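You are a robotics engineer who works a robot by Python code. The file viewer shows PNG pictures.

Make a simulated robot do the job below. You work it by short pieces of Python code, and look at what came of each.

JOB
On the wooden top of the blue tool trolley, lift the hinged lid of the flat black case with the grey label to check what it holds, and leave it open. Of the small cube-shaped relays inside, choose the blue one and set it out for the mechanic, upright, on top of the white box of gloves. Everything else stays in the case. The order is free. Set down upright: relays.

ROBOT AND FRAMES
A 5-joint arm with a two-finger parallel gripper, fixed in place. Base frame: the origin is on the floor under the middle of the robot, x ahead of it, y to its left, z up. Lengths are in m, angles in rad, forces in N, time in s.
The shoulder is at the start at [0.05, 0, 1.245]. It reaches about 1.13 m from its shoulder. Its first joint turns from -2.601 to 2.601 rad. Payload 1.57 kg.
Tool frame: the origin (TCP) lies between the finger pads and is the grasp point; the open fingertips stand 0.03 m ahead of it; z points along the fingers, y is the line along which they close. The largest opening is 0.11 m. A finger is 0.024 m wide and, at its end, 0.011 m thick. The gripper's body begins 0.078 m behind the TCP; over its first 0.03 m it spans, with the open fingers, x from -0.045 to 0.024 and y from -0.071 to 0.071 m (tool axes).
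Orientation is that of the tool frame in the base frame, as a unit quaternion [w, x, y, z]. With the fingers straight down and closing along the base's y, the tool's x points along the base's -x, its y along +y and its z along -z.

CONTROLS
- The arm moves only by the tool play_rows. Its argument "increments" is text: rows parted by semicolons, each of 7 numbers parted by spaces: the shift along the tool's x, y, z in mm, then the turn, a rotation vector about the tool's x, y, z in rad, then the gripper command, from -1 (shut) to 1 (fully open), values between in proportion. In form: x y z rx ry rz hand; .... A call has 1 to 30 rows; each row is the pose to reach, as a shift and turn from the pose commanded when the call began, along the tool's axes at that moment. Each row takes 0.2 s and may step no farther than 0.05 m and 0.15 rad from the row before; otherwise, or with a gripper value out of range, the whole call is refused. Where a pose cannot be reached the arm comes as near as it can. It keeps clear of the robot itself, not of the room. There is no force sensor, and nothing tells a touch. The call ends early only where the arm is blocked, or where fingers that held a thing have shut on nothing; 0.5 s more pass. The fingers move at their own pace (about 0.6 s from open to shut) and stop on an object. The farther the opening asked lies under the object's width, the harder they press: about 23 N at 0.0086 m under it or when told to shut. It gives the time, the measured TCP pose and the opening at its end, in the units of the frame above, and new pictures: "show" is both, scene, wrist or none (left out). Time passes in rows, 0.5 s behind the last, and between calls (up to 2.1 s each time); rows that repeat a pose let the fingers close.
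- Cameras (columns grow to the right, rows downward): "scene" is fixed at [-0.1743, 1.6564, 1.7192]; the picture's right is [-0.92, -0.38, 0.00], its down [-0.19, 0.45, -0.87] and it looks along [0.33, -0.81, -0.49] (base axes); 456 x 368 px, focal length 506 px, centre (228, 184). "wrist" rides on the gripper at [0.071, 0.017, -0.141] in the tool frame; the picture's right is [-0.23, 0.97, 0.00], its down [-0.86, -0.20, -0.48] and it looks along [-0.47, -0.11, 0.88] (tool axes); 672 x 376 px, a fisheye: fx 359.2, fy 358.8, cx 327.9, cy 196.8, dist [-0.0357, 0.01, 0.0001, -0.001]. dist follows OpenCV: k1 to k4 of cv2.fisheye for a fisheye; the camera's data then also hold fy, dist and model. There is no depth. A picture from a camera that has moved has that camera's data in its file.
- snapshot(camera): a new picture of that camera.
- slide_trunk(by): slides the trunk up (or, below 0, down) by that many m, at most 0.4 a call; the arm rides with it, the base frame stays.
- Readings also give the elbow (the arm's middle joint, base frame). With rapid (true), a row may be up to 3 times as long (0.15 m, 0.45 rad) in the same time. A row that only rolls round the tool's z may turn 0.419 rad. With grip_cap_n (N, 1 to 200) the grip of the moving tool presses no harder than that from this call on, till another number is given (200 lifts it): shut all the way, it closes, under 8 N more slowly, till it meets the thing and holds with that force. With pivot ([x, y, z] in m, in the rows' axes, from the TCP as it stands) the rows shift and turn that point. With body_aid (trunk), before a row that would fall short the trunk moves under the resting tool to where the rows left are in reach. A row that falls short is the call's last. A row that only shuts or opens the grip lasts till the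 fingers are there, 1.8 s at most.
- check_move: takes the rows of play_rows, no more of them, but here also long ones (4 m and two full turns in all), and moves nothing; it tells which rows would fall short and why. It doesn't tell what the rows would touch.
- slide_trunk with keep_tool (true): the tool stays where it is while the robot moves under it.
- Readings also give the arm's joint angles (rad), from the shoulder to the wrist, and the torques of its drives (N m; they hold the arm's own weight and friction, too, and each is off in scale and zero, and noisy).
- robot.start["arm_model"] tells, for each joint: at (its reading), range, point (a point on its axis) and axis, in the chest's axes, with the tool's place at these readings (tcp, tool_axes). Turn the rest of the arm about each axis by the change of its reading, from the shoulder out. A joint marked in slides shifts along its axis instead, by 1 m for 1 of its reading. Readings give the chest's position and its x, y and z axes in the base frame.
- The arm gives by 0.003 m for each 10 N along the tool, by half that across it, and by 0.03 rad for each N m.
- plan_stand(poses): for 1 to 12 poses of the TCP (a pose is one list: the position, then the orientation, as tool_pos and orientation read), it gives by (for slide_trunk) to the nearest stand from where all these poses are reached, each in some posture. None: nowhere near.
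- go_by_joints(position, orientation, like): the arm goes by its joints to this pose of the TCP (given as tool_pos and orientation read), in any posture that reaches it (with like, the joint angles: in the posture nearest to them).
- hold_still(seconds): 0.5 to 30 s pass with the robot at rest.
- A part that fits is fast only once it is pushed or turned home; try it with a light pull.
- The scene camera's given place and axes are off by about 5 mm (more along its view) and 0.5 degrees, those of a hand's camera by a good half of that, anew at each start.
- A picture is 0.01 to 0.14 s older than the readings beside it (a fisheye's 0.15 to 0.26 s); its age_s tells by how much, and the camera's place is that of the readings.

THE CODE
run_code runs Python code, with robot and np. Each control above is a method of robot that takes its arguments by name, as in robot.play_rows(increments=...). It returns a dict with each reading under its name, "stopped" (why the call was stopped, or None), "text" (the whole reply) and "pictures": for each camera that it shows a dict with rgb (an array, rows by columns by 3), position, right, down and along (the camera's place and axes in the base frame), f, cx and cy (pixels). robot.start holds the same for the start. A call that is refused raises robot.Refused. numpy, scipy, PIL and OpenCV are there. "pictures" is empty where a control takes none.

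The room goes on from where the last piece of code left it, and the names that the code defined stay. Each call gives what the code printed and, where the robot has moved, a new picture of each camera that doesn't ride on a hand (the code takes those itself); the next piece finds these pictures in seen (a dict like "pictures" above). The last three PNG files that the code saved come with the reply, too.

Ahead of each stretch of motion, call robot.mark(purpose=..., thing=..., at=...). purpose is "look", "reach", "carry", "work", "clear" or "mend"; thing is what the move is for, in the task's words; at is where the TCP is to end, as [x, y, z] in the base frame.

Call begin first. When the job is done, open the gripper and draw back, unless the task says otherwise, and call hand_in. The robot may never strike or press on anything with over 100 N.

Request:
begin()

```text
The code runs in /workdir/runs/start0.
t: 0.0
tool_pos: [0.7916, 0.2144, 1.0057]
orientation: [0.0, -0.001, 1.0, 0.0]
grip_width: 0.1098
joint angles: [-0.283, 0.0, 0.0, 0.251, 0.0, -1.571, 0.283]
joint torques: [-0.23, -0.11, 0.01, 0.08, 0.01, -0.01, 0.01]
elbow: [0.6946, 0.1867, 1.2446]
trunk travel left (down, up): [-0.74, 0.23]
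chest position: [0.0005, 0.0003, 1.2441]
chest axes: [[1.0, 0.0, -0.0001], [0.0, 1.0, 0.0], [0.0001, 0.0, 1.0]]
at 0 s; pictures: scene
```

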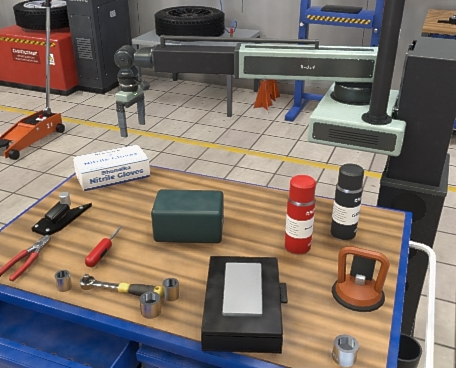

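```python
from PIL import Image
s=robot.start
for k,v in s.items():
    if k not in('pictures',): print(k,v)
for c in ['scene','wrist']:
    r=robot.snapshot(camera=c)
    p=r['pictures'][c]
    print({k:v for k,v in p.items() if k!='rgb'})
    im=Image.fromarray(p['rgb'])
    im.resize((im.width*3,im.height*3) if c=='scene' else (im.width*2,im.height*2),Image.LANCZOS).save(c+'0.png')
    globals()[c+'0']=p
```

```text
stopped None
text t: 0.0
tool_pos: [0.7916, 0.2144, 1.0057]
orientation: [0.0, -0.001, 1.0, 0.0]
grip_width: 0.1098
joint angles: [-0.283, 0.0, 0.0, 0.251, 0.0, -1.571, 0.283]
joint torques: [-0.23, -0.11, 0.01, 0.08, 0.01, -0.01, 0.01]
elbow: [0.6946, 0.1867, 1.2446]
trunk travel left (down, up): [-0.74, 0.23]
chest position: [0.0005, 0.0003, 1.2441]
chest axes: [[1.0, 0.0, -0.0001], [0.0, 1.0, 0.0], [0.0001, 0.0, 1.0]]
t 0.0
tool_pos [0.7916, 0.2144, 1.0057]
orientation [0.0, -0.001, 1.0, 0.0]
grip_width 0.1098
joint angles [-0.283, 0.0, 0.0, 0.251, 0.0, -1.571, 0.283]
joint torques [-0.23, -0.11, 0.01, 0.08, 0.01, -0.01, 0.01]
elbow [0.6946, 0.1867, 1.2446]
trunk travel left (down, up) [-0.74, 0.23]
chest position [0.0005, 0.0003, 1.2441]
chest axes [[1.0, 0.0, -0.0001], [0.0, 1.0, 0.0], [0.0001, 0.0, 1.0]]
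arm_model {'at': [-0.28239, 0.00017, 0.0, 0.25115, -0.00017, -1.5708, 0.28239], 'range': [[-2.56563, 2.56563], [0.0, 0.0], [0.0, 0.0], [0.0, 0.38397], [-2.86234, 2.86234], [-2.00713, 2.00713], [-3.00197, 3.00197]], 'point': [[0.0499, 0.0, -0.1098], [0.0499, 0.0, 0.0002], [0.434, 0.1114, 0.0002], [0.6944, 0.187, 0.0002], [0.6944, 0.187, 0.0002], [0.7904, 0.2149, 0.0002], [0.7905, 0.2149, -0.0648]], 'axis': [[0.0001, 0.0, -1.0], [0.0, 0.0, 0.0], [0.0, 0.0, 0.0], [0.9604, 0.2787, 0.0001], [0.9604, 0.2787, 0.0001], [0.2787, -0.9604, 0.0001], [0.0001, -0.0001, -1.0]], 'slides': [False, False, False, True, False, False, False], 'tcp': [0.7905, 0.2149, -0.2378], 'tool_axes': [[-1.0, 0.0, -0.0001], [0.0, 1.0, -0.0001], [0.0001, -0.0001, -1.0]]}
{'position': array([-0.1743,  1.6564,  1.7192]), 'right': array([-0.9243, -0.3816,  0.    ]), 'down': array([-0.1869,  0.4528, -0.8718]), 'along': array([ 0.3327, -0.8058, -0.4898]), 'f': 505.5, 'cx': 228.0, 'cy': 184.0, 'age_s': 0.113}
{'position': array([0.7188, 0.2316, 1.1476]), 'right': array([0.2295, 0.9733, 0.    ]), 'down': array([ 0.8553, -0.2017,  0.4772]), 'along': array([ 0.4644, -0.1096, -0.8788]), 'f': 359.2, 'cx': 327.9, 'cy': 196.8, 'fy': 358.8, 'dist': array([-0.0357,  0.01  ,  0.0001, -0.001 ]), 'model': 'fisheye', 'age_s': 0.243}
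at 0 s; pictures: scene0.png, wrist0.png
```

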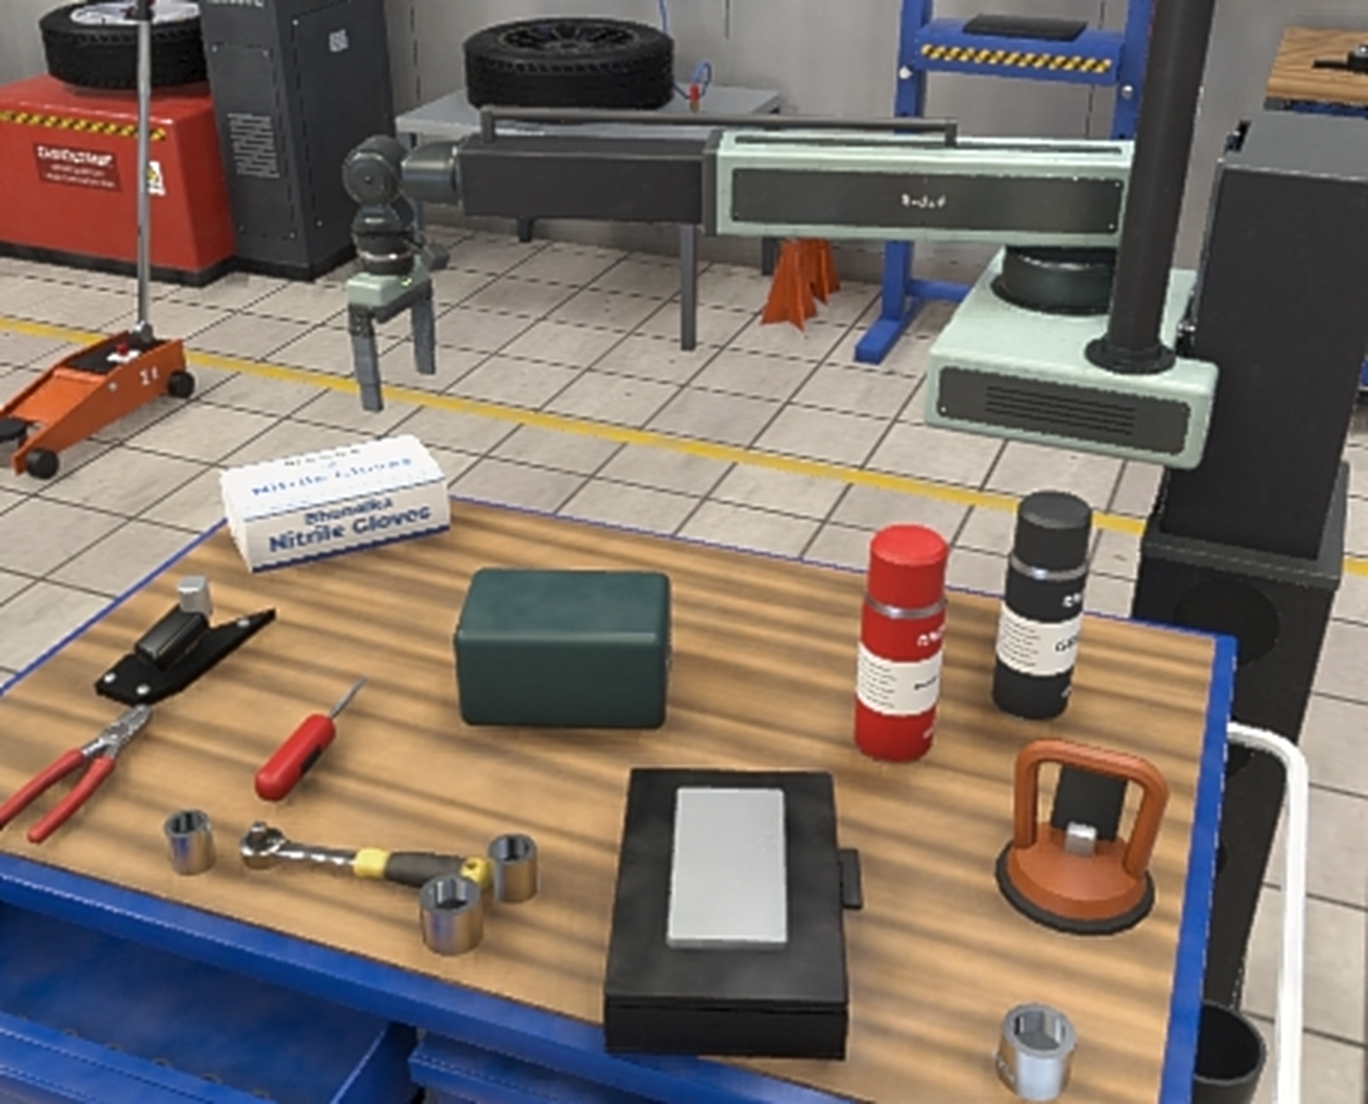

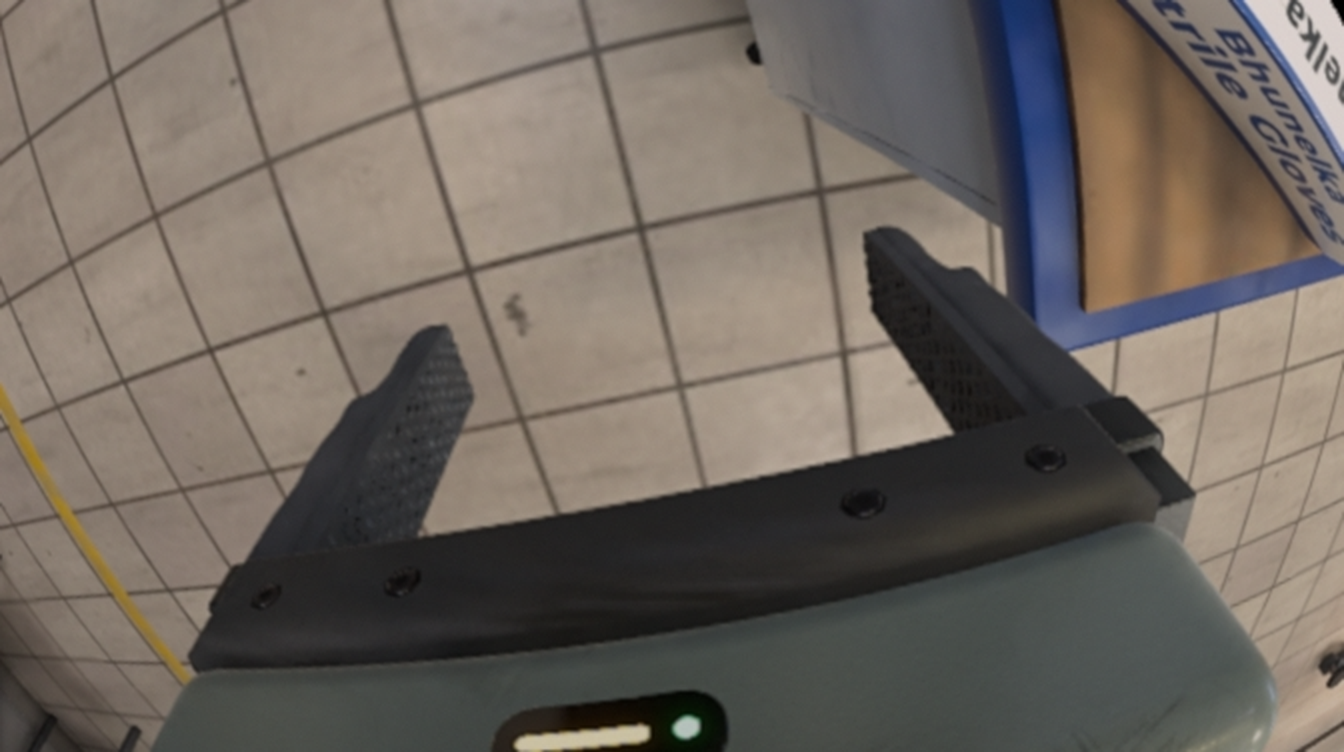

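```python
import cv2
from scipy.spatial.transform import Rotation as Rot
def ray(p,u,v):
    if p.get('model')=='fisheye':
        K=np.array([[p['f'],0,p['cx']],[0,p['fy'],p['cy']],[0,0,1.]])
        xd=(u-p['cx'])/p['f']; yd=(v-p['cy'])/p['fy']; td=np.hypot(xd,yd); k=p['dist']; th=td
        for i in range(20):
            th=td/(1+k[0]*th**2+k[1]*th**4+k[2]*th**6+k[3]*th**8)
        d=np.array([np.sin(th)*xd/td,np.sin(th)*yd/td,np.cos(th)])
    else:
        d=np.array([(u-p['cx'])/p['f'],(v-p['cy'])/p['f'],1.])
    w=d[0]*np.array(p['right'])+d[1]*np.array(p['down'])+d[2]*np.array(p['along'])
    return np.array(p['position']),w/np.linalg.norm(w)
def onz(p,u,v,z):
    o,d=ray(p,u,v); return o+d*(z-o[2])/d[2]
def proj(p,X):
    d=np.array(X)-p['position']; c=np.array([d@p['right'],d@p['down'],d@p['along']])
    if p.get('model')=='fisheye':
        r=np.hypot(c[0],c[1]); th=np.arctan2(r,c[2]); k=p['dist']
        td=th*(1+k[0]*th**2+k[1]*th**4+k[2]*th**6+k[3]*th**8)
        return np.array([p['cx']+p['f']*td*c[0]/r,p['cy']+p['fy']*td*c[1]/r])
    return np.array([p['cx']+p['f']*c[0]/c[2],p['cy']+p['f']*c[1]/c[2]])
def tri(*obs):
    A=np.zeros((3,3));b=np.zeros(3);rs=[]
    for p,u,v in obs:
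        o,d=ray(p,u,v);M=np.eye(3)-np.outer(d,d);A+=M;b+=M@o;rs.append((M,o))
    X=np.linalg.solve(A,b)
    return X,[round(float(np.linalg.norm(M@(X-o))),4) for M,o in rs]
def crop(p,x0,y0,x1,y1,sc,name,gamma=1.0,grid=10):
    from PIL import ImageDraw
    a=(255*(p['rgb'][y0:y1,x0:x1]/255.)**gamma).astype(np.uint8)
    im=Image.fromarray(a).resize(((x1-x0)*sc,(y1-y0)*sc),Image.BICUBIC)
    d=ImageDraw.Draw(im)
    for x in range((x0//grid+1)*grid,x1,grid):
        d.line([((x-x0)*sc,0),((x-x0)*sc,8)],fill=(255,255,0)); d.text(((x-x0)*sc+2,8),str(x),fill=(255,255,0))
    for y in range((y0//grid+1)*grid,y1,grid):
        d.line([(0,(y-y0)*sc),(8,(y-y0)*sc)],fill=(255,255,0)); d.text((10,(y-y0)*sc-5),str(y),fill=(255,255,0))
    im.save(name); return im
np.set_printoptions(precision=4,suppress=True)
for z in [0.8,0.85,0.9,0.95]:
    print(z,'wrist corner',onz(wrist0,542.5,155.5,z),onz(wrist0,529,2,z),onz(wrist0,660,127,z))
    print('  scene far edge',onz(scene0,152,167.5,z),onz(scene0,405,213,z),'left edge',onz(scene0,75,174,z),onz(scene0,1,231,z), 'right', onz(scene0,386,366,z))
crop(scene0,180,235,310,368,8,'a.png',0.6)
crop(scene0,60,130,170,205,10,'b.png',1)
print(robot.check_move(increments="0 0 -100 0 0 0 1")['text'])
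print(robot.check_move(increments="0 0 -20 0 0 0 1")['text'])
print(robot.check_move(increments="400 400 0 0 0 0 1")['text'])
```

```text
0.8 wrist corner [0.9066 0.4505 0.8   ] [0.7261 0.4444 0.8   ] [0.9008 0.687  0.8   ]
  scene far edge [0.7776 0.1358 0.8   ] [-0.1771  0.101   0.8   ] left edge [1.0242 0.2962 0.8   ] [1.0018 0.7026 0.8   ] right [-0.2012  0.7848  0.8   ]
0.85 wrist corner [0.8796 0.4191 0.85  ] [0.7251 0.4138 0.85  ] [0.8746 0.6215 0.85  ]
  scene far edge [0.7258 0.2185 0.85  ] [-0.177   0.1856  0.85  ] left edge [0.959  0.3702 0.85  ] [0.9378 0.7545 0.85  ] right [-0.1997  0.8322  0.85  ]
0.9 wrist corner [0.8526 0.3876 0.9   ] [0.724  0.3832 0.9   ] [0.8484 0.556  0.9   ]
  scene far edge [0.6741 0.3012 0.9   ] [-0.1768  0.2702  0.9   ] left edge [0.8938 0.4442 0.9   ] [0.8738 0.8064 0.9   ] right [-0.1982  0.8796  0.9   ]
0.95 wrist corner [0.8256 0.3561 0.95  ] [0.723  0.3526 0.95  ] [0.8222 0.4905 0.95  ]
  scene far edge [0.6223 0.3839 0.95  ] [-0.1767  0.3548  0.95  ] left edge [0.8286 0.5182 0.95  ] [0.8099 0.8583 0.95  ] right [-0.1968  0.927   0.95  ]
would fall short: row 1 (row 1: the arm can't take that pose from this posture; short by 0.101 m and 0.0 rad; the last pose is in reach with the trunk moved by 0.1 m; with body_aid the robot looks for a place from which the rows are in reach)
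would fall short: row 1 (row 1: the arm can't take that pose from this posture; short by 0.02 m and 0.0 rad; no clear posture reaches the last pose from here; with body_aid the robot looks for a place from which the rows are in reach)
every row is in reach
at 0 s; pictures: scene, a.png, b.png
```

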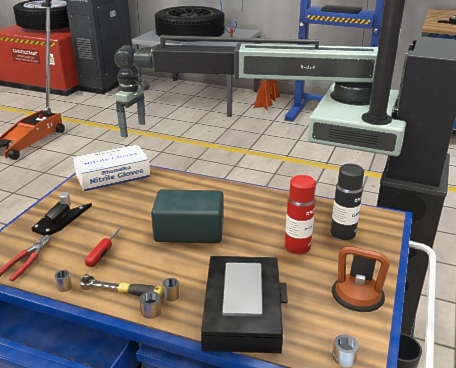

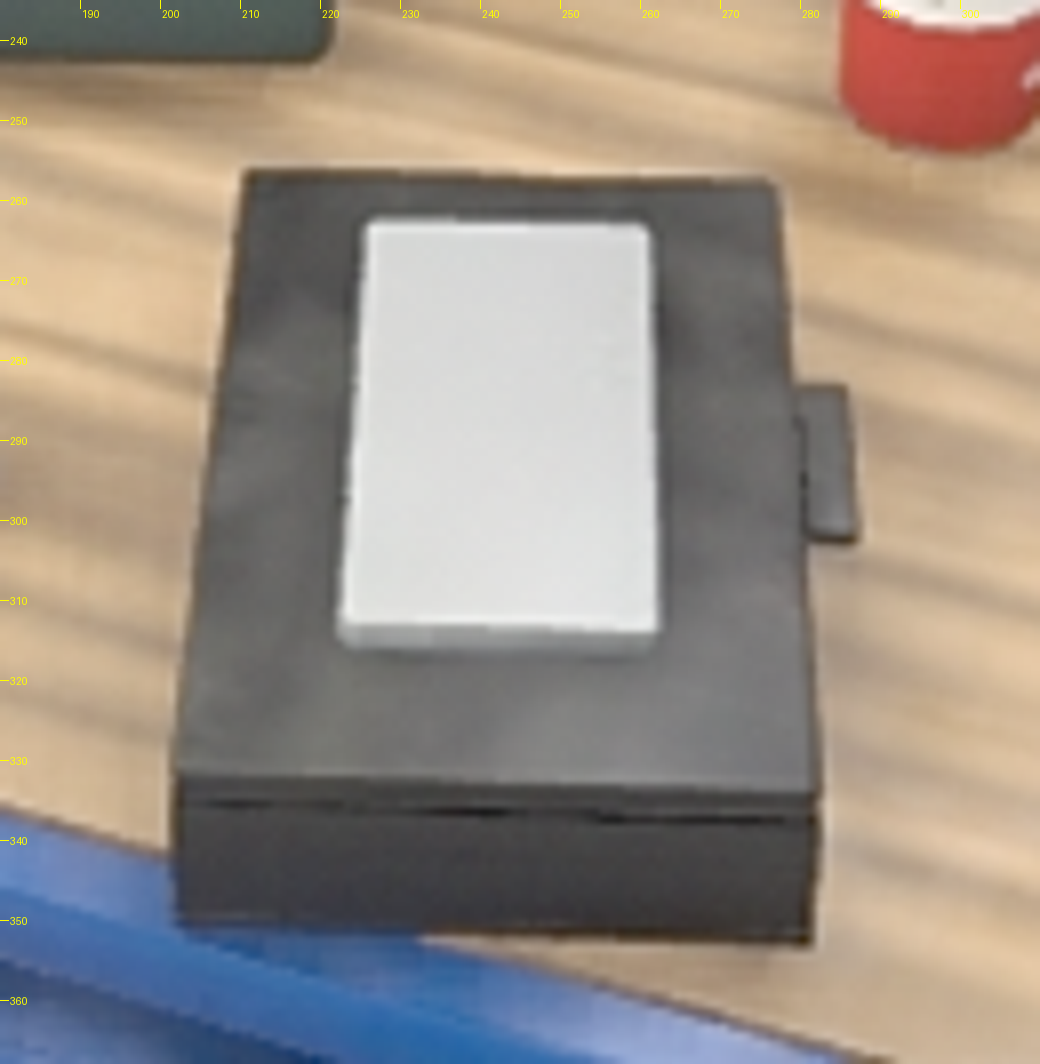

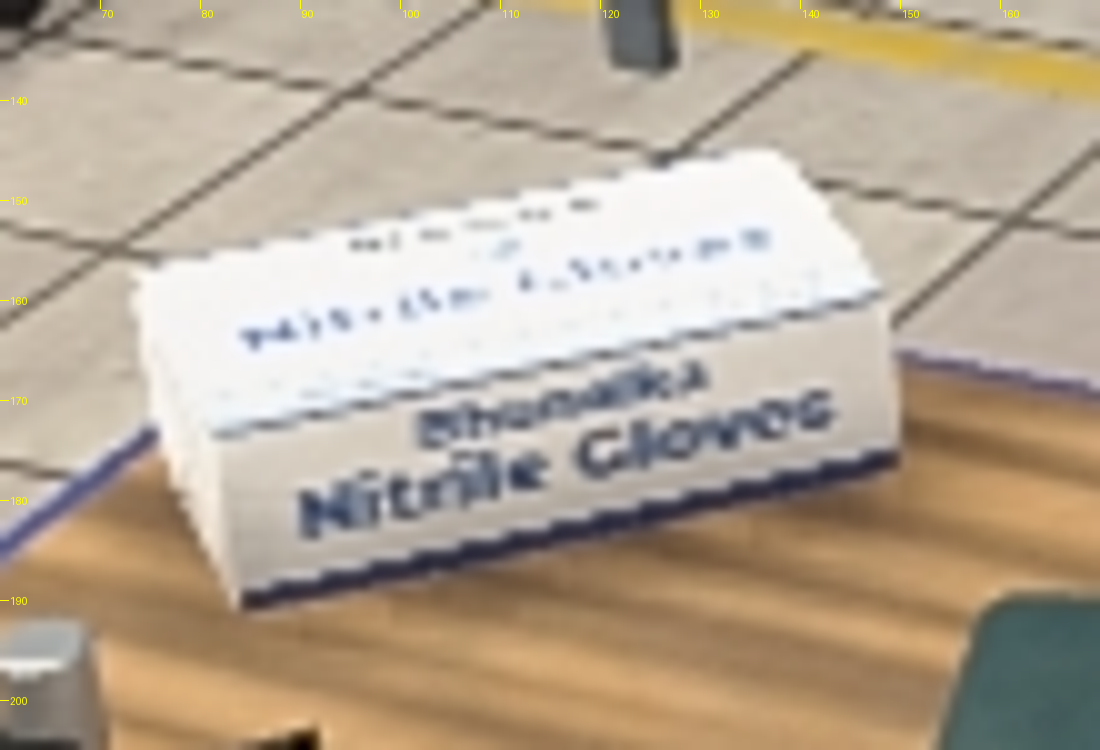

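```python
def height(p,ub,vb,ut,vt,z0):
    B=onz(p,ub,vb,z0); o,d=ray(p,ut,vt); t=((B-o)[:2]@d[:2])/(d[:2]@d[:2]); return B,(o+d*t)
for zt in [0.93,0.94]:
    print('zt',zt)
    print(height(scene0,201.8,350.7,201.6,331.5,zt)); B,T=height(scene0,281.6,353,282.5,334,zt); print(B,T)
    zc=T[2]
    C=[onz(scene0,u,v,zc) for u,v in [(201.6,331.5),(282.5,334),(277,257.5),(210.5,256.3)]]
    print(np.array(C),[np.linalg.norm(C[i]-C[(i+1)%4]) for i in range(4)])
    print('tab',np.array([onz(scene0,u,v,zc-0.003) for u,v in [(279.2,283),(285.8,283),(287.2,302),(280.7,302)]]))
    B,T=height(scene0,84,191,81.5,173.5,zt);print('glove',B,T)
    print(np.array([onz(scene0,u,v,T[2]) for u,v in [(81.5,173.5),(148.5,159.3),(137.5,144.7),(73,157.3)]]))
    print('redcan',height(scene0,298,246,303,180,zt)); print('blackcan',height(scene0,344,232,351,169,zt))
    print('suction',height(scene0,358,293,364,250,zt)); print('socket',height(scene0,345,358,346,342,zt))
    print('green',height(scene0,154,241,152,211,zt),height(scene0,221,242,222,213,zt))
    print('sock',height(scene0,171,296,171,283,zt),height(scene0,150,312,150,297,zt))
crop(scene0,320,230,410,330,10,'a.png',0.7)
```

```text
zt 0.93
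(array([0.1496, 1.0099, 0.93  ]), array([0.1487, 1.0095, 0.9828]))
[-0.0003  0.9545  0.93  ] [0.0006 0.9547 0.9821]
[[0.149  1.0089 0.9821]
 [0.0006 0.9547 0.9821]
 [0.0838 0.7276 0.9821]
 [0.2311 0.7834 0.9821]] [np.float64(0.158028175560589), np.float64(0.24189054261968596), np.float64(0.1574705109414647), np.float64(0.23998651565067344)]
tab [[0.0526 0.8096 0.9791]
 [0.039  0.804  0.9791]
 [0.0187 0.8614 0.9791]
 [0.0314 0.8666 0.9791]]
glove [0.7589 0.5701 0.93  ] [0.7581 0.5695 0.9916]
[[0.7581 0.5695 0.9916]
 [0.6184 0.4069 0.9916]
 [0.7097 0.3242 0.9916]
 [0.8522 0.4878 0.9916]]
redcan (array([0.0661, 0.5943, 0.93  ]), array([0.0673, 0.5945, 1.1271]))
blackcan (array([-0.0325,  0.4843,  0.93  ]), array([-0.0287,  0.4848,  1.1233]))
suction (array([-0.1106,  0.7176,  0.93  ]), array([-0.1084,  0.7177,  1.0521]))
socket (array([-0.1199,  0.9188,  0.93  ]), array([-0.117 ,  0.919 ,  0.9731]))
green (array([0.4255, 0.7185, 0.93  ]), array([0.4241, 0.7177, 1.024 ])) (array([0.2593, 0.6548, 0.93  ]), array([0.2564, 0.6536, 1.021 ]))
sock (array([0.2827, 0.8909, 0.93  ]), array([0.2809, 0.8898, 0.968 ])) (array([0.3011, 0.9542, 0.93  ]), array([0.2984, 0.9524, 0.9727]))
zt 0.94
(array([0.1455, 1.0181, 0.94  ]), array([0.1446, 1.0177, 0.9922]))
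[-0.0025  0.9634  0.94  ] [-0.0016  0.9636  0.9915]
[[ 0.1449  1.0171  0.9915]
 [-0.0016  0.9636  0.9915]
 [ 0.0806  0.7393  0.9915]
 [ 0.226   0.7944  0.9915]] [np.float64(0.1560257911769019), np.float64(0.23882553320990768), np.float64(0.1554751927592363), np.float64(0.23694563227952958)]
tab [[0.0497 0.8203 0.9885]
 [0.0363 0.8148 0.9885]
 [0.0163 0.8714 0.9885]
 [0.0288 0.8766 0.9885]]
glove [0.747  0.5838 0.94  ] [0.7463 0.5832 1.0008]
[[0.7463 0.5832 1.0008]
 [0.6084 0.4228 1.0008]
 [0.6985 0.341  1.0008]
 [0.8391 0.5026 1.0008]]
redcan (array([0.0631, 0.6077, 0.94  ]), array([0.0642, 0.608 , 1.1346]))
blackcan (array([-0.0343,  0.4992,  0.94  ]), array([-0.0306,  0.4996,  1.1308]))
suction (array([-0.1114,  0.7295,  0.94  ]), array([-0.1092,  0.7296,  1.0605]))
socket (array([-0.1206,  0.9281,  0.94  ]), array([-0.1177,  0.9283,  0.9825]))
green (array([0.4179, 0.7304, 0.94  ]), array([0.4165, 0.7296, 1.0328])) (array([0.2538, 0.6675, 0.94  ]), array([0.2509, 0.6663, 1.0298]))
sock (array([0.2769, 0.9006, 0.94  ]), array([0.2752, 0.8995, 0.9776])) (array([0.295 , 0.9631, 0.94  ]), array([0.2924, 0.9613, 0.9821]))
at 0 s; pictures: a.png
```

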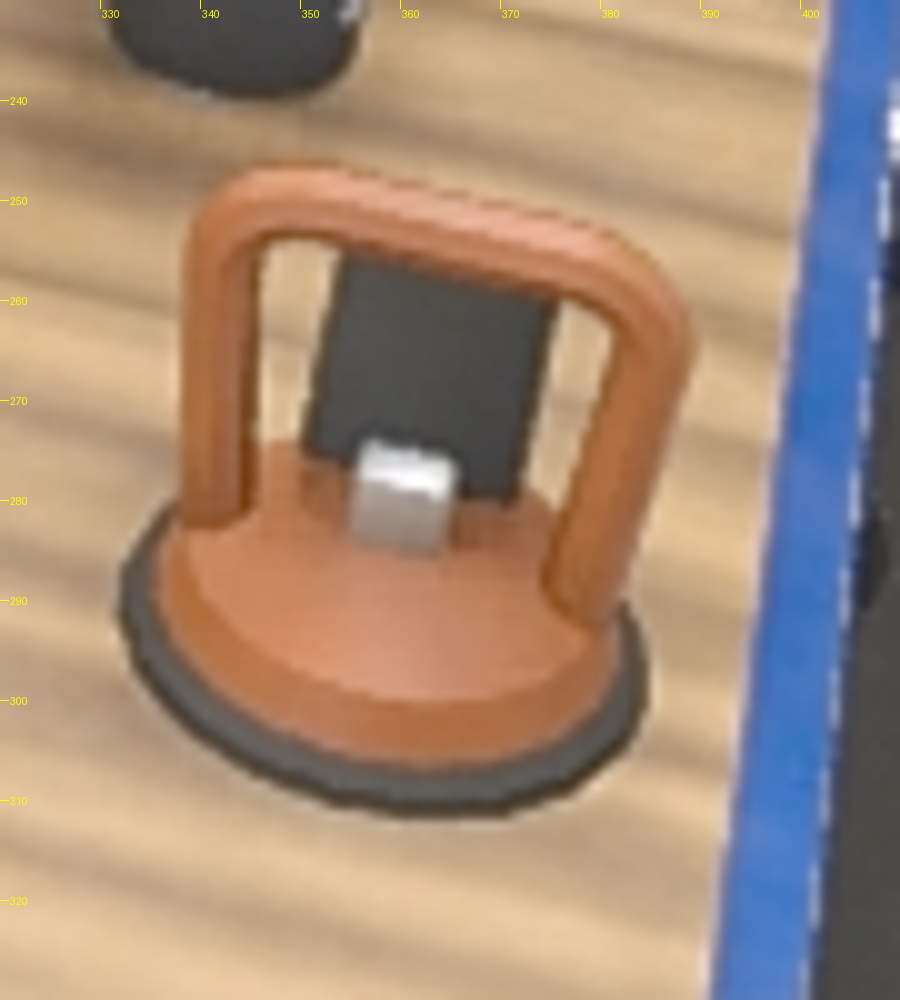

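```python
from PIL import ImageDraw
def overlay(p,box,sc,pts,name,gamma=1.0,lines=(),grid=10):
    im=crop(p,*box,sc,name,gamma,grid); d=ImageDraw.Draw(im)
    f=lambda X:tuple((proj(p,X)-np.array(box[:2]))*sc)
    for X in pts:
        u,v=f(X); d.ellipse([u-2,v-2,u+2,v+2],fill=(255,0,0))
    for L in lines:
        for a,b in zip(L[:-1],L[1:]):
            d.line([f(np.array(a)+(np.array(b)-np.array(a))*t) for t in np.linspace(0,1,12)],fill=(0,255,0))
    im.save(name)
ax=np.array([0.9604,0.2787,0]); lat=np.array([-0.2787,0.9604,0]); S=np.array([0.05,0,1.2443])
pts=[S+ax*r for r in np.arange(0,0.78,0.1)]+[np.array([0.7916,0.2144,1.2443]),np.array([0.7916,0.2144+.06,0.9757]),np.array([0.7916,0.2144-.06,0.9757])]
Z=np.array([0,0,1.])
lines=[[S+ax*r+lat*a*w+Z*b*h for a,b in [(1,1),(1,-1),(-1,-1),(-1,1),(1,1)]] for r,w,h in [(0.6,0.035,0.04),(0.3,0.04,0.05)]]
overlay(scene0,(105,25,285,145),7,pts,'a.png',0.7,lines)
crop(scene0,275,155,375,260,9,'b.png',0.8)
crop(wrist0,470,0,672,190,5,'c.png',0.8)
```

```text
at 0 s; pictures: a.png, b.png, c.png
```

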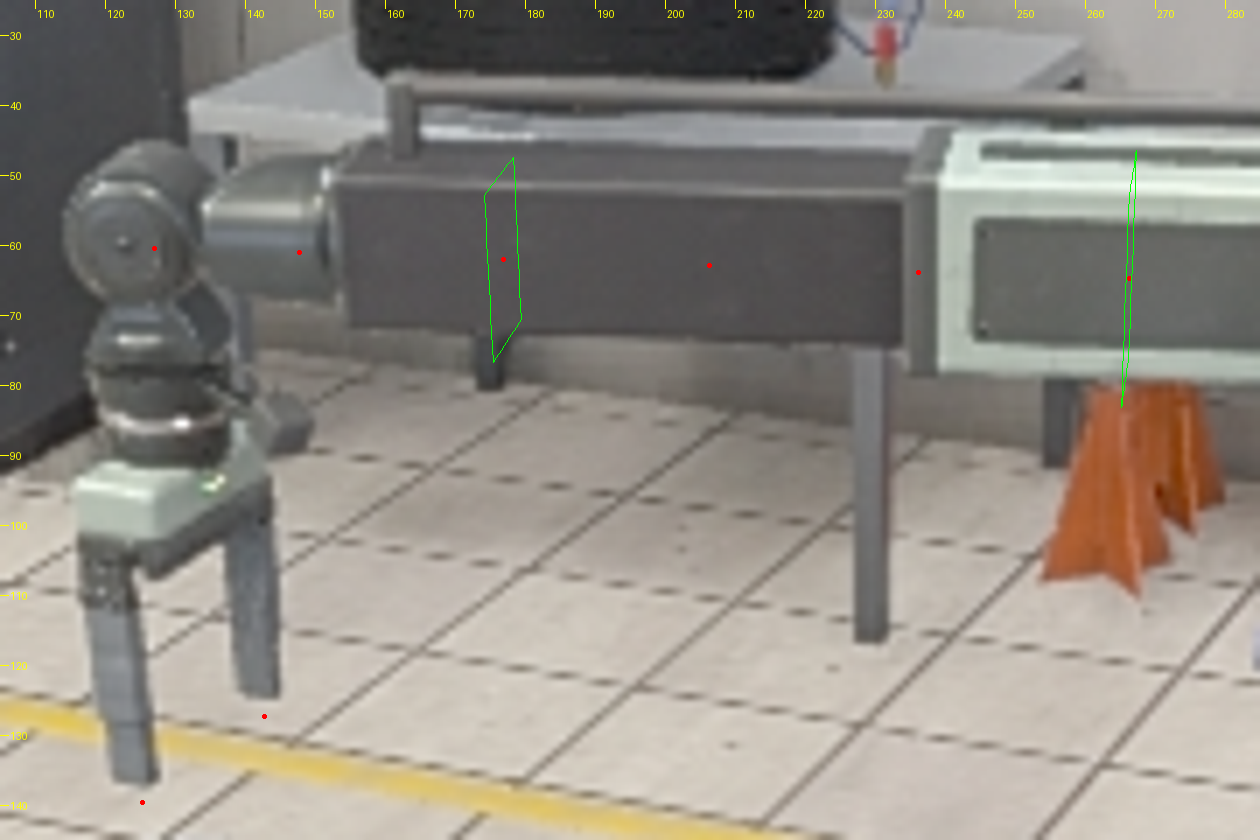

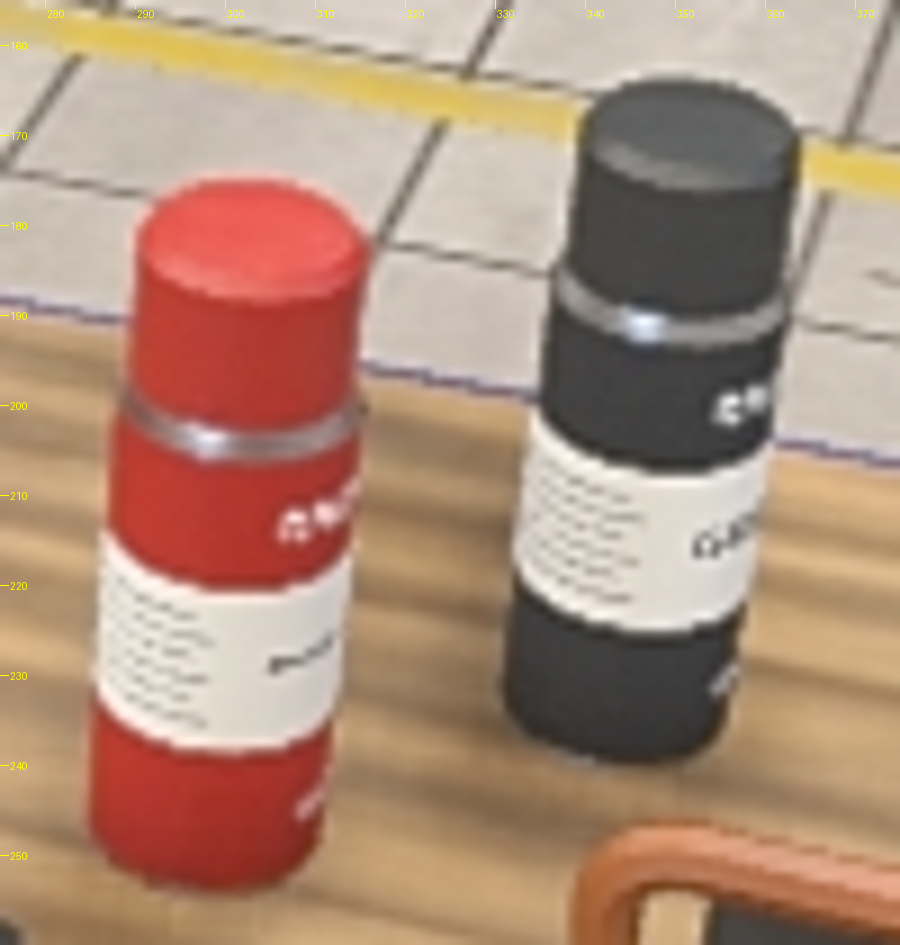

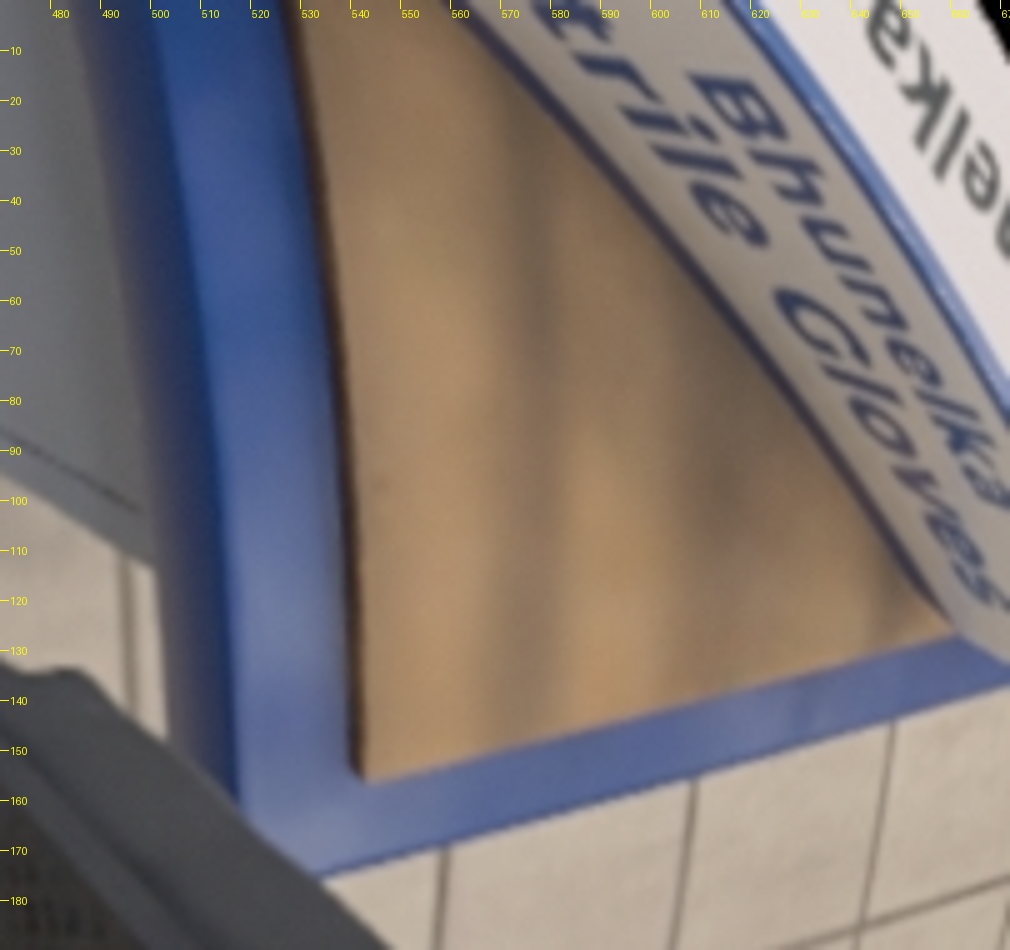

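```python
from scipy.spatial.transform import Slerp
def fix(p):
    p=dict(p); p['cx']=228-1.2; p['cy']=184-3.2; return p
sc0=fix(scene0)
for z in [0.92,0.93,0.94,0.95,0.96]:
    print(z,'wr',onz(wrist0,542.5,156,z),onz(wrist0,529,2,z),onz(wrist0,660,127,z))
    print('   sc',onz(sc0,151,166.5,z),onz(sc0,374,207,z),onz(sc0,75,175,z),onz(sc0,60,186,z))
    B,T=height(sc0,84,191,81.5,173.5,z)
    a,b=onz(sc0,137.5,144.7,T[2]),onz(sc0,73,157.3,T[2]); c=onz(wrist0,600,43,z); e=(b-a)/np.linalg.norm(b-a)
    print('   glove side mismatch',np.cross(e,c-a)[2])
Lw=0.238
def q2R(q): return Rot.from_quat([q[1],q[2],q[3],q[0]]).as_matrix()
def R2q(R): q=Rot.from_matrix(R).as_quat(); return [q[3],q[0],q[1],q[2]]
cmd={'p':np.array([0.791,0.2149,1.0062]),'R':np.diag([-1.,1,-1]),'g':1.0}
def rows(poses):
    out=[]
    for p,R,g in poses:
        d=cmd['R'].T@(p-cmd['p'])*1000; rv=Rot.from_matrix(cmd['R'].T@R).as_rotvec()
        out.append(' '.join(['%.2f'%x for x in d]+['%.5f'%x for x in rv]+['%.3f'%g]))
    return '; '.join(out)
def steps(poses):
    P=[(cmd['p'],cmd['R'],0)]+list(poses)
    return max(np.linalg.norm(a[0]-b[0]) for a,b in zip(P[:-1],P[1:])),max(Rot.from_matrix(a[1].T@b[1]).magnitude() for a,b in zip(P[:-1],P[1:]))
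def report(r):
    print(r['text']); print('stopped',r['stopped'],'err vs cmd',np.array(r['tool_pos'])-cmd['p'],Rot.from_matrix(q2R(r['orientation'])@cmd['R'].T).as_rotvec())
def play(poses,show='both',**k):
    r=robot.play_rows(increments=rows(poses),show=show,**k)
    cmd['p'],cmd['R'],cmd['g']=poses[-1][0].copy(),poses[-1][1].copy(),poses[-1][2]
    report(r); return r
def trunk(by):
    r=robot.slide_trunk(by=by); cmd['p']=cmd['p']+Z*by; report(r); return r
def wc(): return cmd['p']-Lw*cmd['R'][:,2]
def ease(s,a=0.25):
    v=1/(1-a)
    return v*s*s/(2*a) if s<a else (1-v*(1-s)**2/(2*a) if s>1-a else v*(s-a/2))
def swing(W1,R1,g1,N,bulge=0):
    W0=wc(); S0=np.array([0.05,0.]); a0=np.arctan2(*(W0[:2]-S0)[::-1]); a1=np.arctan2(*(W1[:2]-S0)[::-1])
    r0=np.linalg.norm(W0[:2]-S0); r1=np.linalg.norm(W1[:2]-S0); Rz=lambda a:Rot.from_rotvec([0,0,a]).as_matrix()
    sl=Slerp([0,1],Rot.from_matrix([Rz(-a0)@cmd['R'],Rz(-a1)@R1])); out=[]
    for i in range(1,N+1):
        s=min(1,ease(i/N)); a=a0+(a1-a0)*s; r=r0+(r1-r0)*s+bulge*np.sin(np.pi*s); R=Rz(a)@sl(s).as_matrix()
        W=np.array([0.05+r*np.cos(a),r*np.sin(a),W0[2]]); out.append((W+Lw*R[:,2],R,cmd['g']+(g1-cmd['g'])*s))
    return out
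def Rtilt(n,t):
    z=n*np.sin(t)-Z*np.cos(t); x=np.cross(n,Z); return np.column_stack([x,np.cross(z,x),z])
n=np.array([0.939,0.344,0]); n/=np.linalg.norm(n); h=np.cross(Z,n)
print(Rtilt(n,0.7))
P=swing(np.array([-0.115,0.80,0]),Rtilt(n,np.radians(40)),1,30)
print(steps(P)); print(robot.check_move(increments=rows(P))['text'])
```

```text
0.92 wr [0.8422 0.375  0.92  ] [0.7236 0.371  0.92  ] [0.838  0.5298 0.92  ]
   sc [0.6446 0.3482 0.92  ] [-0.0938  0.3217  0.92  ] [0.8458 0.4964 0.92  ] [0.8444 0.5745 0.92  ]
   glove side mismatch 0.03421540338817681
0.93 wr [0.8368 0.3687 0.93  ] [0.7234 0.3648 0.93  ] [0.8327 0.5167 0.93  ]
   sc [0.6343 0.3646 0.93  ] [-0.0948  0.3384  0.93  ] [0.833  0.5109 0.93  ] [0.8317 0.588  0.93  ]
   glove side mismatch 0.010205518221353835
0.94 wr [0.8314 0.3624 0.94  ] [0.7232 0.3587 0.94  ] [0.8275 0.5036 0.94  ]
   sc [0.6241 0.3809 0.94  ] [-0.0959  0.3551  0.94  ] [0.8203 0.5254 0.94  ] [0.8189 0.6015 0.94  ]
   glove side mismatch -0.013804366945469007
0.95 wr [0.8259 0.3561 0.95  ] [0.723  0.3526 0.95  ] [0.8222 0.4905 0.95  ]
   sc [0.6138 0.3973 0.95  ] [-0.0969  0.3718  0.95  ] [0.8075 0.5399 0.95  ] [0.8062 0.6151 0.95  ]
   glove side mismatch -0.03781425211229158
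0.96 wr [0.8205 0.3498 0.96  ] [0.7227 0.3465 0.96  ] [0.817  0.4774 0.96  ]
   sc [0.6036 0.4137 0.96  ] [-0.0979  0.3885  0.96  ] [0.7947 0.5545 0.96  ] [0.7934 0.6286 0.96  ]
   glove side mismatch -0.061824137279115385
[[ 0.344  -0.7182  0.6049]
 [-0.939  -0.2631  0.2216]
 [ 0.     -0.6442 -0.7648]]
(np.float64(0.049897938006445), 0.09021980332192418)
would fall short: row 16, 28, 29, 30 (row 16: the arm can't take that pose from this posture; short by 0.012 m and 0.017 rad; no clear posture reaches the last pose from here; with body_aid the robot looks for a place from which the rows are in reach)
at 0 s; pictures: scene
```

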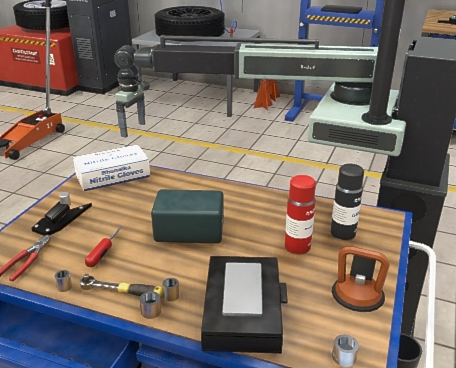

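```python
for i in [10,14,15,16,20,26,27,29]:
    print(i+1,robot.check_move(increments=rows([P[i]]))['text'])
for dz in [-0.01,-0.006,-0.003,-0.001,0,0.001,0.003,0.006,0.01]:
    p,R,g=P[-1]
    print(dz,robot.check_move(increments=rows([(p+Z*dz,R,g)]))['text'])
    print('    vertical:',robot.check_move(increments=rows([(cmd['p']+Z*dz+np.array([0,0.05,0]),cmd['R'],g)]))['text'])
print(robot.plan_stand(poses=[list(map(float,P[-1][0]))+list(map(float,R2q(P[-1][1])))]))
```

```text
11 every row is in reach
15 would fall short: row 1 (row 1: the arm can't take that pose from this posture; short by 0.424 m and 0.855 rad; another posture of the arm reaches the last pose; with body_aid the robot looks for a place from which the rows are in reach)
16 would fall short: row 1 (row 1: the arm can't take that pose from this posture; short by 0.482 m and 0.977 rad; another posture of the arm reaches the last pose; with body_aid the robot looks for a place from which the rows are in reach)
17 would fall short: row 1 (row 1: the arm can't take that pose from this posture; short by 0.527 m and 1.065 rad; another posture of the arm reaches the last pose; with body_aid the robot looks for a place from which the rows are in reach)
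21 would fall short: row 1 (row 1: the arm can't take that pose from this posture; short by 0.73 m and 1.466 rad; another posture of the arm reaches the last pose; with body_aid the robot looks for a place from which the rows are in reach)
27 would fall short: row 1 (row 1: the arm can't take that pose from this posture; short by 0.933 m and 1.868 rad; another posture of the arm reaches the last pose; with body_aid the robot looks for a place from which the rows are in reach)
28 would fall short: row 1 (row 1: the arm can't take that pose from this posture; short by 0.947 m and 1.902 rad; no clear posture reaches the last pose from here; with body_aid the robot looks for a place from which the rows are in reach)
30 would fall short: row 1 (row 1: the arm can't take that pose from this posture; short by 0.958 m and 1.92 rad; no clear posture reaches the last pose from here; with body_aid the robot looks for a place from which the rows are in reach)
-0.01 would fall short: row 1 (row 1: the arm can't take that pose from this posture; short by 0.958 m and 1.92 rad; no clear posture reaches the last pose from here; with body_aid the robot looks for a place from which the rows are in reach)
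    vertical: would fall short: row 1 (row 1: the arm can't take that pose from this posture; short by 0.043 m and 0.0 rad; no clear posture reaches the last pose from here; with body_aid the robot looks for a place from which the rows are in reach)
-0.006 would fall short: row 1 (row 1: the arm can't take that pose from this posture; short by 0.958 m and 1.92 rad; no clear posture reaches the last pose from here; with body_aid the robot looks for a place from which the rows are in reach)
    vertical: would fall short: row 1 (row 1: the arm can't take that pose from this posture; short by 0.034 m and 0.0 rad; no clear posture reaches the last pose from here; with body_aid the robot looks for a place from which the rows are in reach)
-0.003 would fall short: row 1 (row 1: the arm can't take that pose from this posture; short by 0.958 m and 1.92 rad; no clear posture reaches the last pose from here; with body_aid the robot looks for a place from which the rows are in reach)
    vertical: every row is in reach
-0.001 would fall short: row 1 (row 1: the arm can't take that pose from this posture; short by 0.958 m and 1.92 rad; no clear posture reaches the last pose from here; with body_aid the robot looks for a place from which the rows are in reach)
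    vertical: every row is in reach
0 would fall short: row 1 (row 1: the arm can't take that pose from this posture; short by 0.958 m and 1.92 rad; no clear posture reaches the last pose from here; with body_aid the robot looks for a place from which the rows are in reach)
    vertical: every row is in reach
0.001 would fall short: row 1 (row 1: the arm can't take that pose from this posture; short by 0.958 m and 1.92 rad; no clear posture reaches the last pose from here; with body_aid the robot looks for a place from which the rows are in reach)
    vertical: every row is in reach
0.003 would fall short: row 1 (row 1: the arm can't take that pose from this posture; short by 0.971 m and 1.955 rad; no clear posture reaches the last pose from here; with body_aid the robot looks for a place from which the rows are in reach)
    vertical: would fall short: row 1 (row 1: the arm can't take that pose from this posture; short by 0.02 m and 0.0 rad; no clear posture reaches the last pose from here; with body_aid the robot looks for a place from which the rows are in reach)
0.006 would fall short: row 1 (row 1: the arm can't take that pose from this posture; short by 0.971 m and 1.955 rad; no clear posture reaches the last pose from here; with body_aid the robot looks for a place from which the rows are in reach)
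    vertical: would fall short: row 1 (row 1: the arm can't take that pose from this posture; short by 0.034 m and 0.0 rad; no clear posture reaches the last pose from here; with body_aid the robot looks for a place from which the rows are in reach)
0.01 would fall short: row 1 (row 1: the arm can't take that pose from this posture; short by 0.971 m and 1.955 rad; no clear posture reaches the last pose from here; with body_aid the robot looks for a place from which the rows are in reach)
    vertical: would fall short: row 1 (row 1: the arm can't take that pose from this posture; short by 0.043 m and 0.0 rad; no clear posture reaches the last pose from here; with body_aid the robot looks for a place from which the rows are in reach)
{'stopped': None, 'text': 'by: None', 'by': None, 'pictures': {}}
at 0 s; pictures: scene
```

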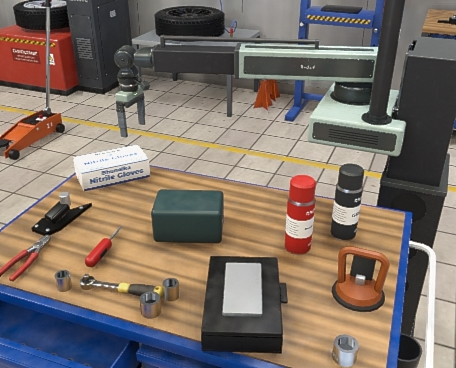

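```python
print('pole',onz(sc0,377,118,1.134))
Rz=lambda a:Rot.from_rotvec([0,0,a]).as_matrix()
def pose_ar(a,r,R,H=1.2442): 
    W=np.array([0.05+r*np.cos(a),r*np.sin(a),H]); return W+Lw*R[:,2]
def ps(p,R): return robot.plan_stand(poses=[list(map(float,p))+list(map(float,R2q(R)))])['by']
for t in [0,20,40,60,85]:
    R=Rtilt(n,np.radians(t))
    print(t,[(a,ps(pose_ar(a,0.82,R),R)) for a in [1.0,1.05,1.1,1.6,1.7,1.72,1.74,1.75,1.76,1.78,1.8,1.9]])
for i,(p,R,g) in enumerate(P):
    W=p-Lw*R[:,2]; print(i+1,round(np.arctan2(W[1],W[0]-.05),3),end='; ')
for a in [1.5,1.6,1.7]:
    Q=swing(np.array([0.05+.82*np.cos(a),.82*np.sin(a),0]),Rtilt(n,np.radians(35)),1,30)
    print(steps(Q)); print(robot.check_move(increments=rows(Q))['text'])
```

```text
pole [-0.0496  0.1601  1.134 ]
0 [(1.0, 0.0), (1.05, 0.0), (1.1, 0.0), (1.6, 0.0), (1.7, 0.0), (1.72, 0.0), (1.74, 0.0), (1.75, None), (1.76, None), (1.78, None), (1.8, None), (1.9, None)]
20 [(1.0, 0.0), (1.05, 0.0), (1.1, 0.0), (1.6, 0.0), (1.7, 0.0), (1.72, 0.0), (1.74, 0.0), (1.75, None), (1.76, None), (1.78, None), (1.8, None), (1.9, None)]
40 [(1.0, 0.0), (1.05, 0.0), (1.1, 0.0), (1.6, 0.0), (1.7, 0.0), (1.72, 0.0), (1.74, 0.0), (1.75, None), (1.76, None), (1.78, None), (1.8, None), (1.9, None)]
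60 [(1.0, 0.0), (1.05, 0.0), (1.1, 0.0), (1.6, 0.0), (1.7, 0.0), (1.72, 0.0), (1.74, 0.0), (1.75, None), (1.76, None), (1.78, None), (1.8, None), (1.9, None)]
85 [(1.0, 0.0), (1.05, 0.0), (1.1, 0.0), (1.6, 0.0), (1.7, 0.0), (1.72, 0.0), (1.74, 0.0), (1.75, None), (1.76, None), (1.78, None), (1.8, None), (1.9, None)]
1 0.287; 2 0.3; 3 0.322; 4 0.353; 5 0.393; 6 0.441; 7 0.499; 8 0.564; 9 0.63; 10 0.697; 11 0.763; 12 0.829; 13 0.896; 14 0.962; 15 1.028; 16 1.095; 17 1.161; 18 1.227; 19 1.293; 20 1.36; 21 1.426; 22 1.492; 23 1.558; 24 1.615; 25 1.664; 26 1.703; 27 1.734; 28 1.757; 29 1.77; 30 1.774; (np.float64(0.042820104964082804), 0.08885327023385924)
every row is in reach
(np.float64(0.045522569103062224), 0.08894502056723277)
every row is in reach
(np.float64(0.0482144651596382), 0.08904273641128203)
would fall short: row 16 (row 16: the arm can't take that pose from this posture; short by 0.012 m and 0.017 rad; another posture of the arm reaches the last pose; with body_aid the robot looks for a place from which the rows are in reach)
at 0 s; pictures: scene
```

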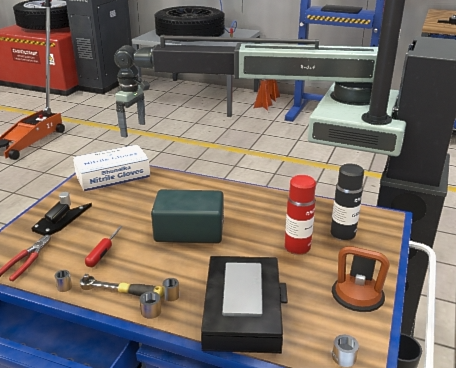

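```python
zt=0.93
B,T=height(sc0,281.6,353,282.5,334,zt); zc=T[2]; print(zc)
C=np.array([onz(sc0,u,v,zc) for u,v in [(201.6,331.5),(282.5,334),(277,257.5),(210.5,256.3)]]); print(C, C@n, C@h)
Tb=np.array([onz(sc0,u,v,zc-0.003) for u,v in [(279.2,283),(285.8,283),(287.2,302),(280.7,302)]]); print(Tb,Tb@n,Tb@h)
for nm,a in dict(red=(298,246,303,181),black=(343.5,232,351.5,169.5),suc=(358,293,364,250)).items(): print(nm,height(sc0,*a,zt))
beta=np.radians(25); nb=Rz(beta)@n
Rins=Rtilt(nb,np.radians(39))
corner=np.array([0.012,0.055,0.03])
edge=(Tb[1]+Tb[2])/2
tip=edge-n*0.015; tip[2]=0.958
p_pre=tip-Rins@corner; W=p_pre-Lw*Rins[:,2]; print(p_pre,W,np.arctan2(W[1],W[0]-.05))
Q=swing(W,Rins,1,30); print(steps(Q)); print(robot.check_move(increments=rows(Q))['text'])
```

```text
0.9819618680594236
[[ 0.1434  1.0154  0.982 ]
 [-0.004   0.9616  0.982 ]
 [ 0.0776  0.7379  0.982 ]
 [ 0.2236  0.7933  0.982 ]] [0.4839 0.3271 0.3267 0.4828] [0.9042 0.9043 0.6662 0.668 ]
[[0.047  0.8186 0.979 ]
 [0.0336 0.8131 0.979 ]
 [0.0137 0.8695 0.979 ]
 [0.0263 0.8747 0.979 ]] [0.3257 0.3112 0.3119 0.3256] [0.7525 0.7519 0.8118 0.8123]
red (array([0.0595, 0.6066, 0.93  ]), array([0.0607, 0.6068, 1.1232]))
black (array([-0.0373,  0.4987,  0.93  ]), array([-0.0358,  0.4989,  1.121 ]))
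suc (array([-0.115 ,  0.7274,  0.93  ]), array([-0.1126,  0.7276,  1.0515]))
[0.0179 0.8615 1.0159] [-0.0878  0.7554  1.2009] 1.7512593725326226
(np.float64(0.05161723787291119), 0.1078561057758012)
would fall short: row 16, 30 (row 16: the arm can't take that pose from this posture; short by 0.012 m and 0.035 rad; no clear posture reaches the last pose from here; with body_aid the robot looks for a place from which the rows are in reach)
at 0 s; pictures: scene
```

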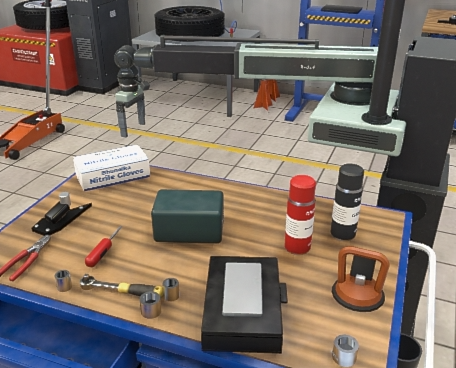

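```python
Rpre=Rtilt(nb,np.radians(34))
tip=edge-n*0.013+h*0.003; tip[2]=0.953
p_pre=tip-Rpre@corner; Wpre=p_pre-Lw*Rpre[:,2]; print(p_pre,Wpre,np.arctan2(Wpre[1],Wpre[0]-.05))
def swingf(W1,R1,g1,bulge=0):
    W0=wc(); g0=cmd['g']; S0=np.array([0.05,0.]); a0=np.arctan2(*(W0[:2]-S0)[::-1]); a1=np.arctan2(*(W1[:2]-S0)[::-1])
    r0=np.linalg.norm(W0[:2]-S0); r1=np.linalg.norm(W1[:2]-S0)
    sl=Slerp([0,1],Rot.from_matrix([Rz(-a0)@cmd['R'],Rz(-a1)@R1]))
    def f(s):
        s=min(1,max(0,s)); a=a0+(a1-a0)*s; r=r0+(r1-r0)*s+bulge*np.sin(np.pi*s); R=Rz(a)@sl(s).as_matrix()
        return (np.array([0.05+r*np.cos(a),r*np.sin(a),W0[2]])+Lw*R[:,2],R,g0+(g1-g0)*s)
    return f
def seg(f,s0,s1,N): return [f(s0+(s1-s0)*ease(i/N)) for i in range(1,N+1)]
def ok(P):
    t=robot.check_move(increments=rows(P))['text']; print(steps(P),t); return 'every row is in reach' in t
robot.mark(purpose='reach',thing='tab of the hinged lid of the black case',at=[float(x) for x in p_pre])
trunk(0.09)
f=swingf(Wpre,Rpre,1)
Q=seg(f,0,0.78,26)
if ok(Q):
    r1=play(Q); w1=r1['pictures']['wrist']
    w1=robot.snapshot(camera='wrist')['pictures']['wrist']
    overlay(w1,(0,0,672,376),2,Tb,'a.png',0.7,[list(C)+[C[0]]],grid=50)
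```

```text
[0.0222 0.8686 1.0086] [-0.0717  0.7743  1.2059] 1.7267060670866954
t: 1.6
tool_pos: [0.7904, 0.2148, 1.0961]
orientation: [0.0, -0.001, 1.0, 0.0]
grip_width: 0.1098
joint angles: [-0.283, 0.0, 0.0, 0.251, 0.0, -1.571, 0.283]
joint torques: [0.01, -0.11, 0.01, -0.05, 0.0, -0.04, 0.01]
elbow: [0.6948, 0.1864, 1.3327]
trunk travel left (down, up): [-0.83, 0.14]
chest position: [0.0005, 0.0014, 1.3338]
chest axes: [[1.0, 0.0, -0.0002], [0.0, 1.0, -0.0001], [0.0002, 0.0001, 1.0]]
stopped None err vs cmd [-0.0006 -0.0001 -0.0001] [0.    0.    0.002]
(np.float64(0.04402155239936629), 0.09640304998171575) every row is in reach
t: 7.1
tool_pos: [0.2755, 0.808, 1.1211]
orientation: [-0.197, 0.77, -0.594, 0.123]
grip_width: 0.1098
joint angles: [-1.41, 0.0, 0.0, 0.26, -0.415, -1.346, -0.37]
joint torques: [0.14, -0.09, 0.0, -0.27, -0.41, 0.19, 0.01]
elbow: [0.1594, 0.6744, 1.3353]
joints allow a turn about the tool's z of: [3.316, -2.618]
trunk travel left (down, up): [-0.83, 0.14]
chest position: [0.0001, 0.0015, 1.3341]
chest axes: [[1.0, 0.0, 0.0001], [0.0, 1.0, -0.0001], [-0.0001, 0.0001, 1.0]]
stopped None err vs cmd [-0.0009 -0.0013 -0.0008] [-0.0026 -0.0005 -0.0042]
at 7 s; pictures: scene, a.png
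```

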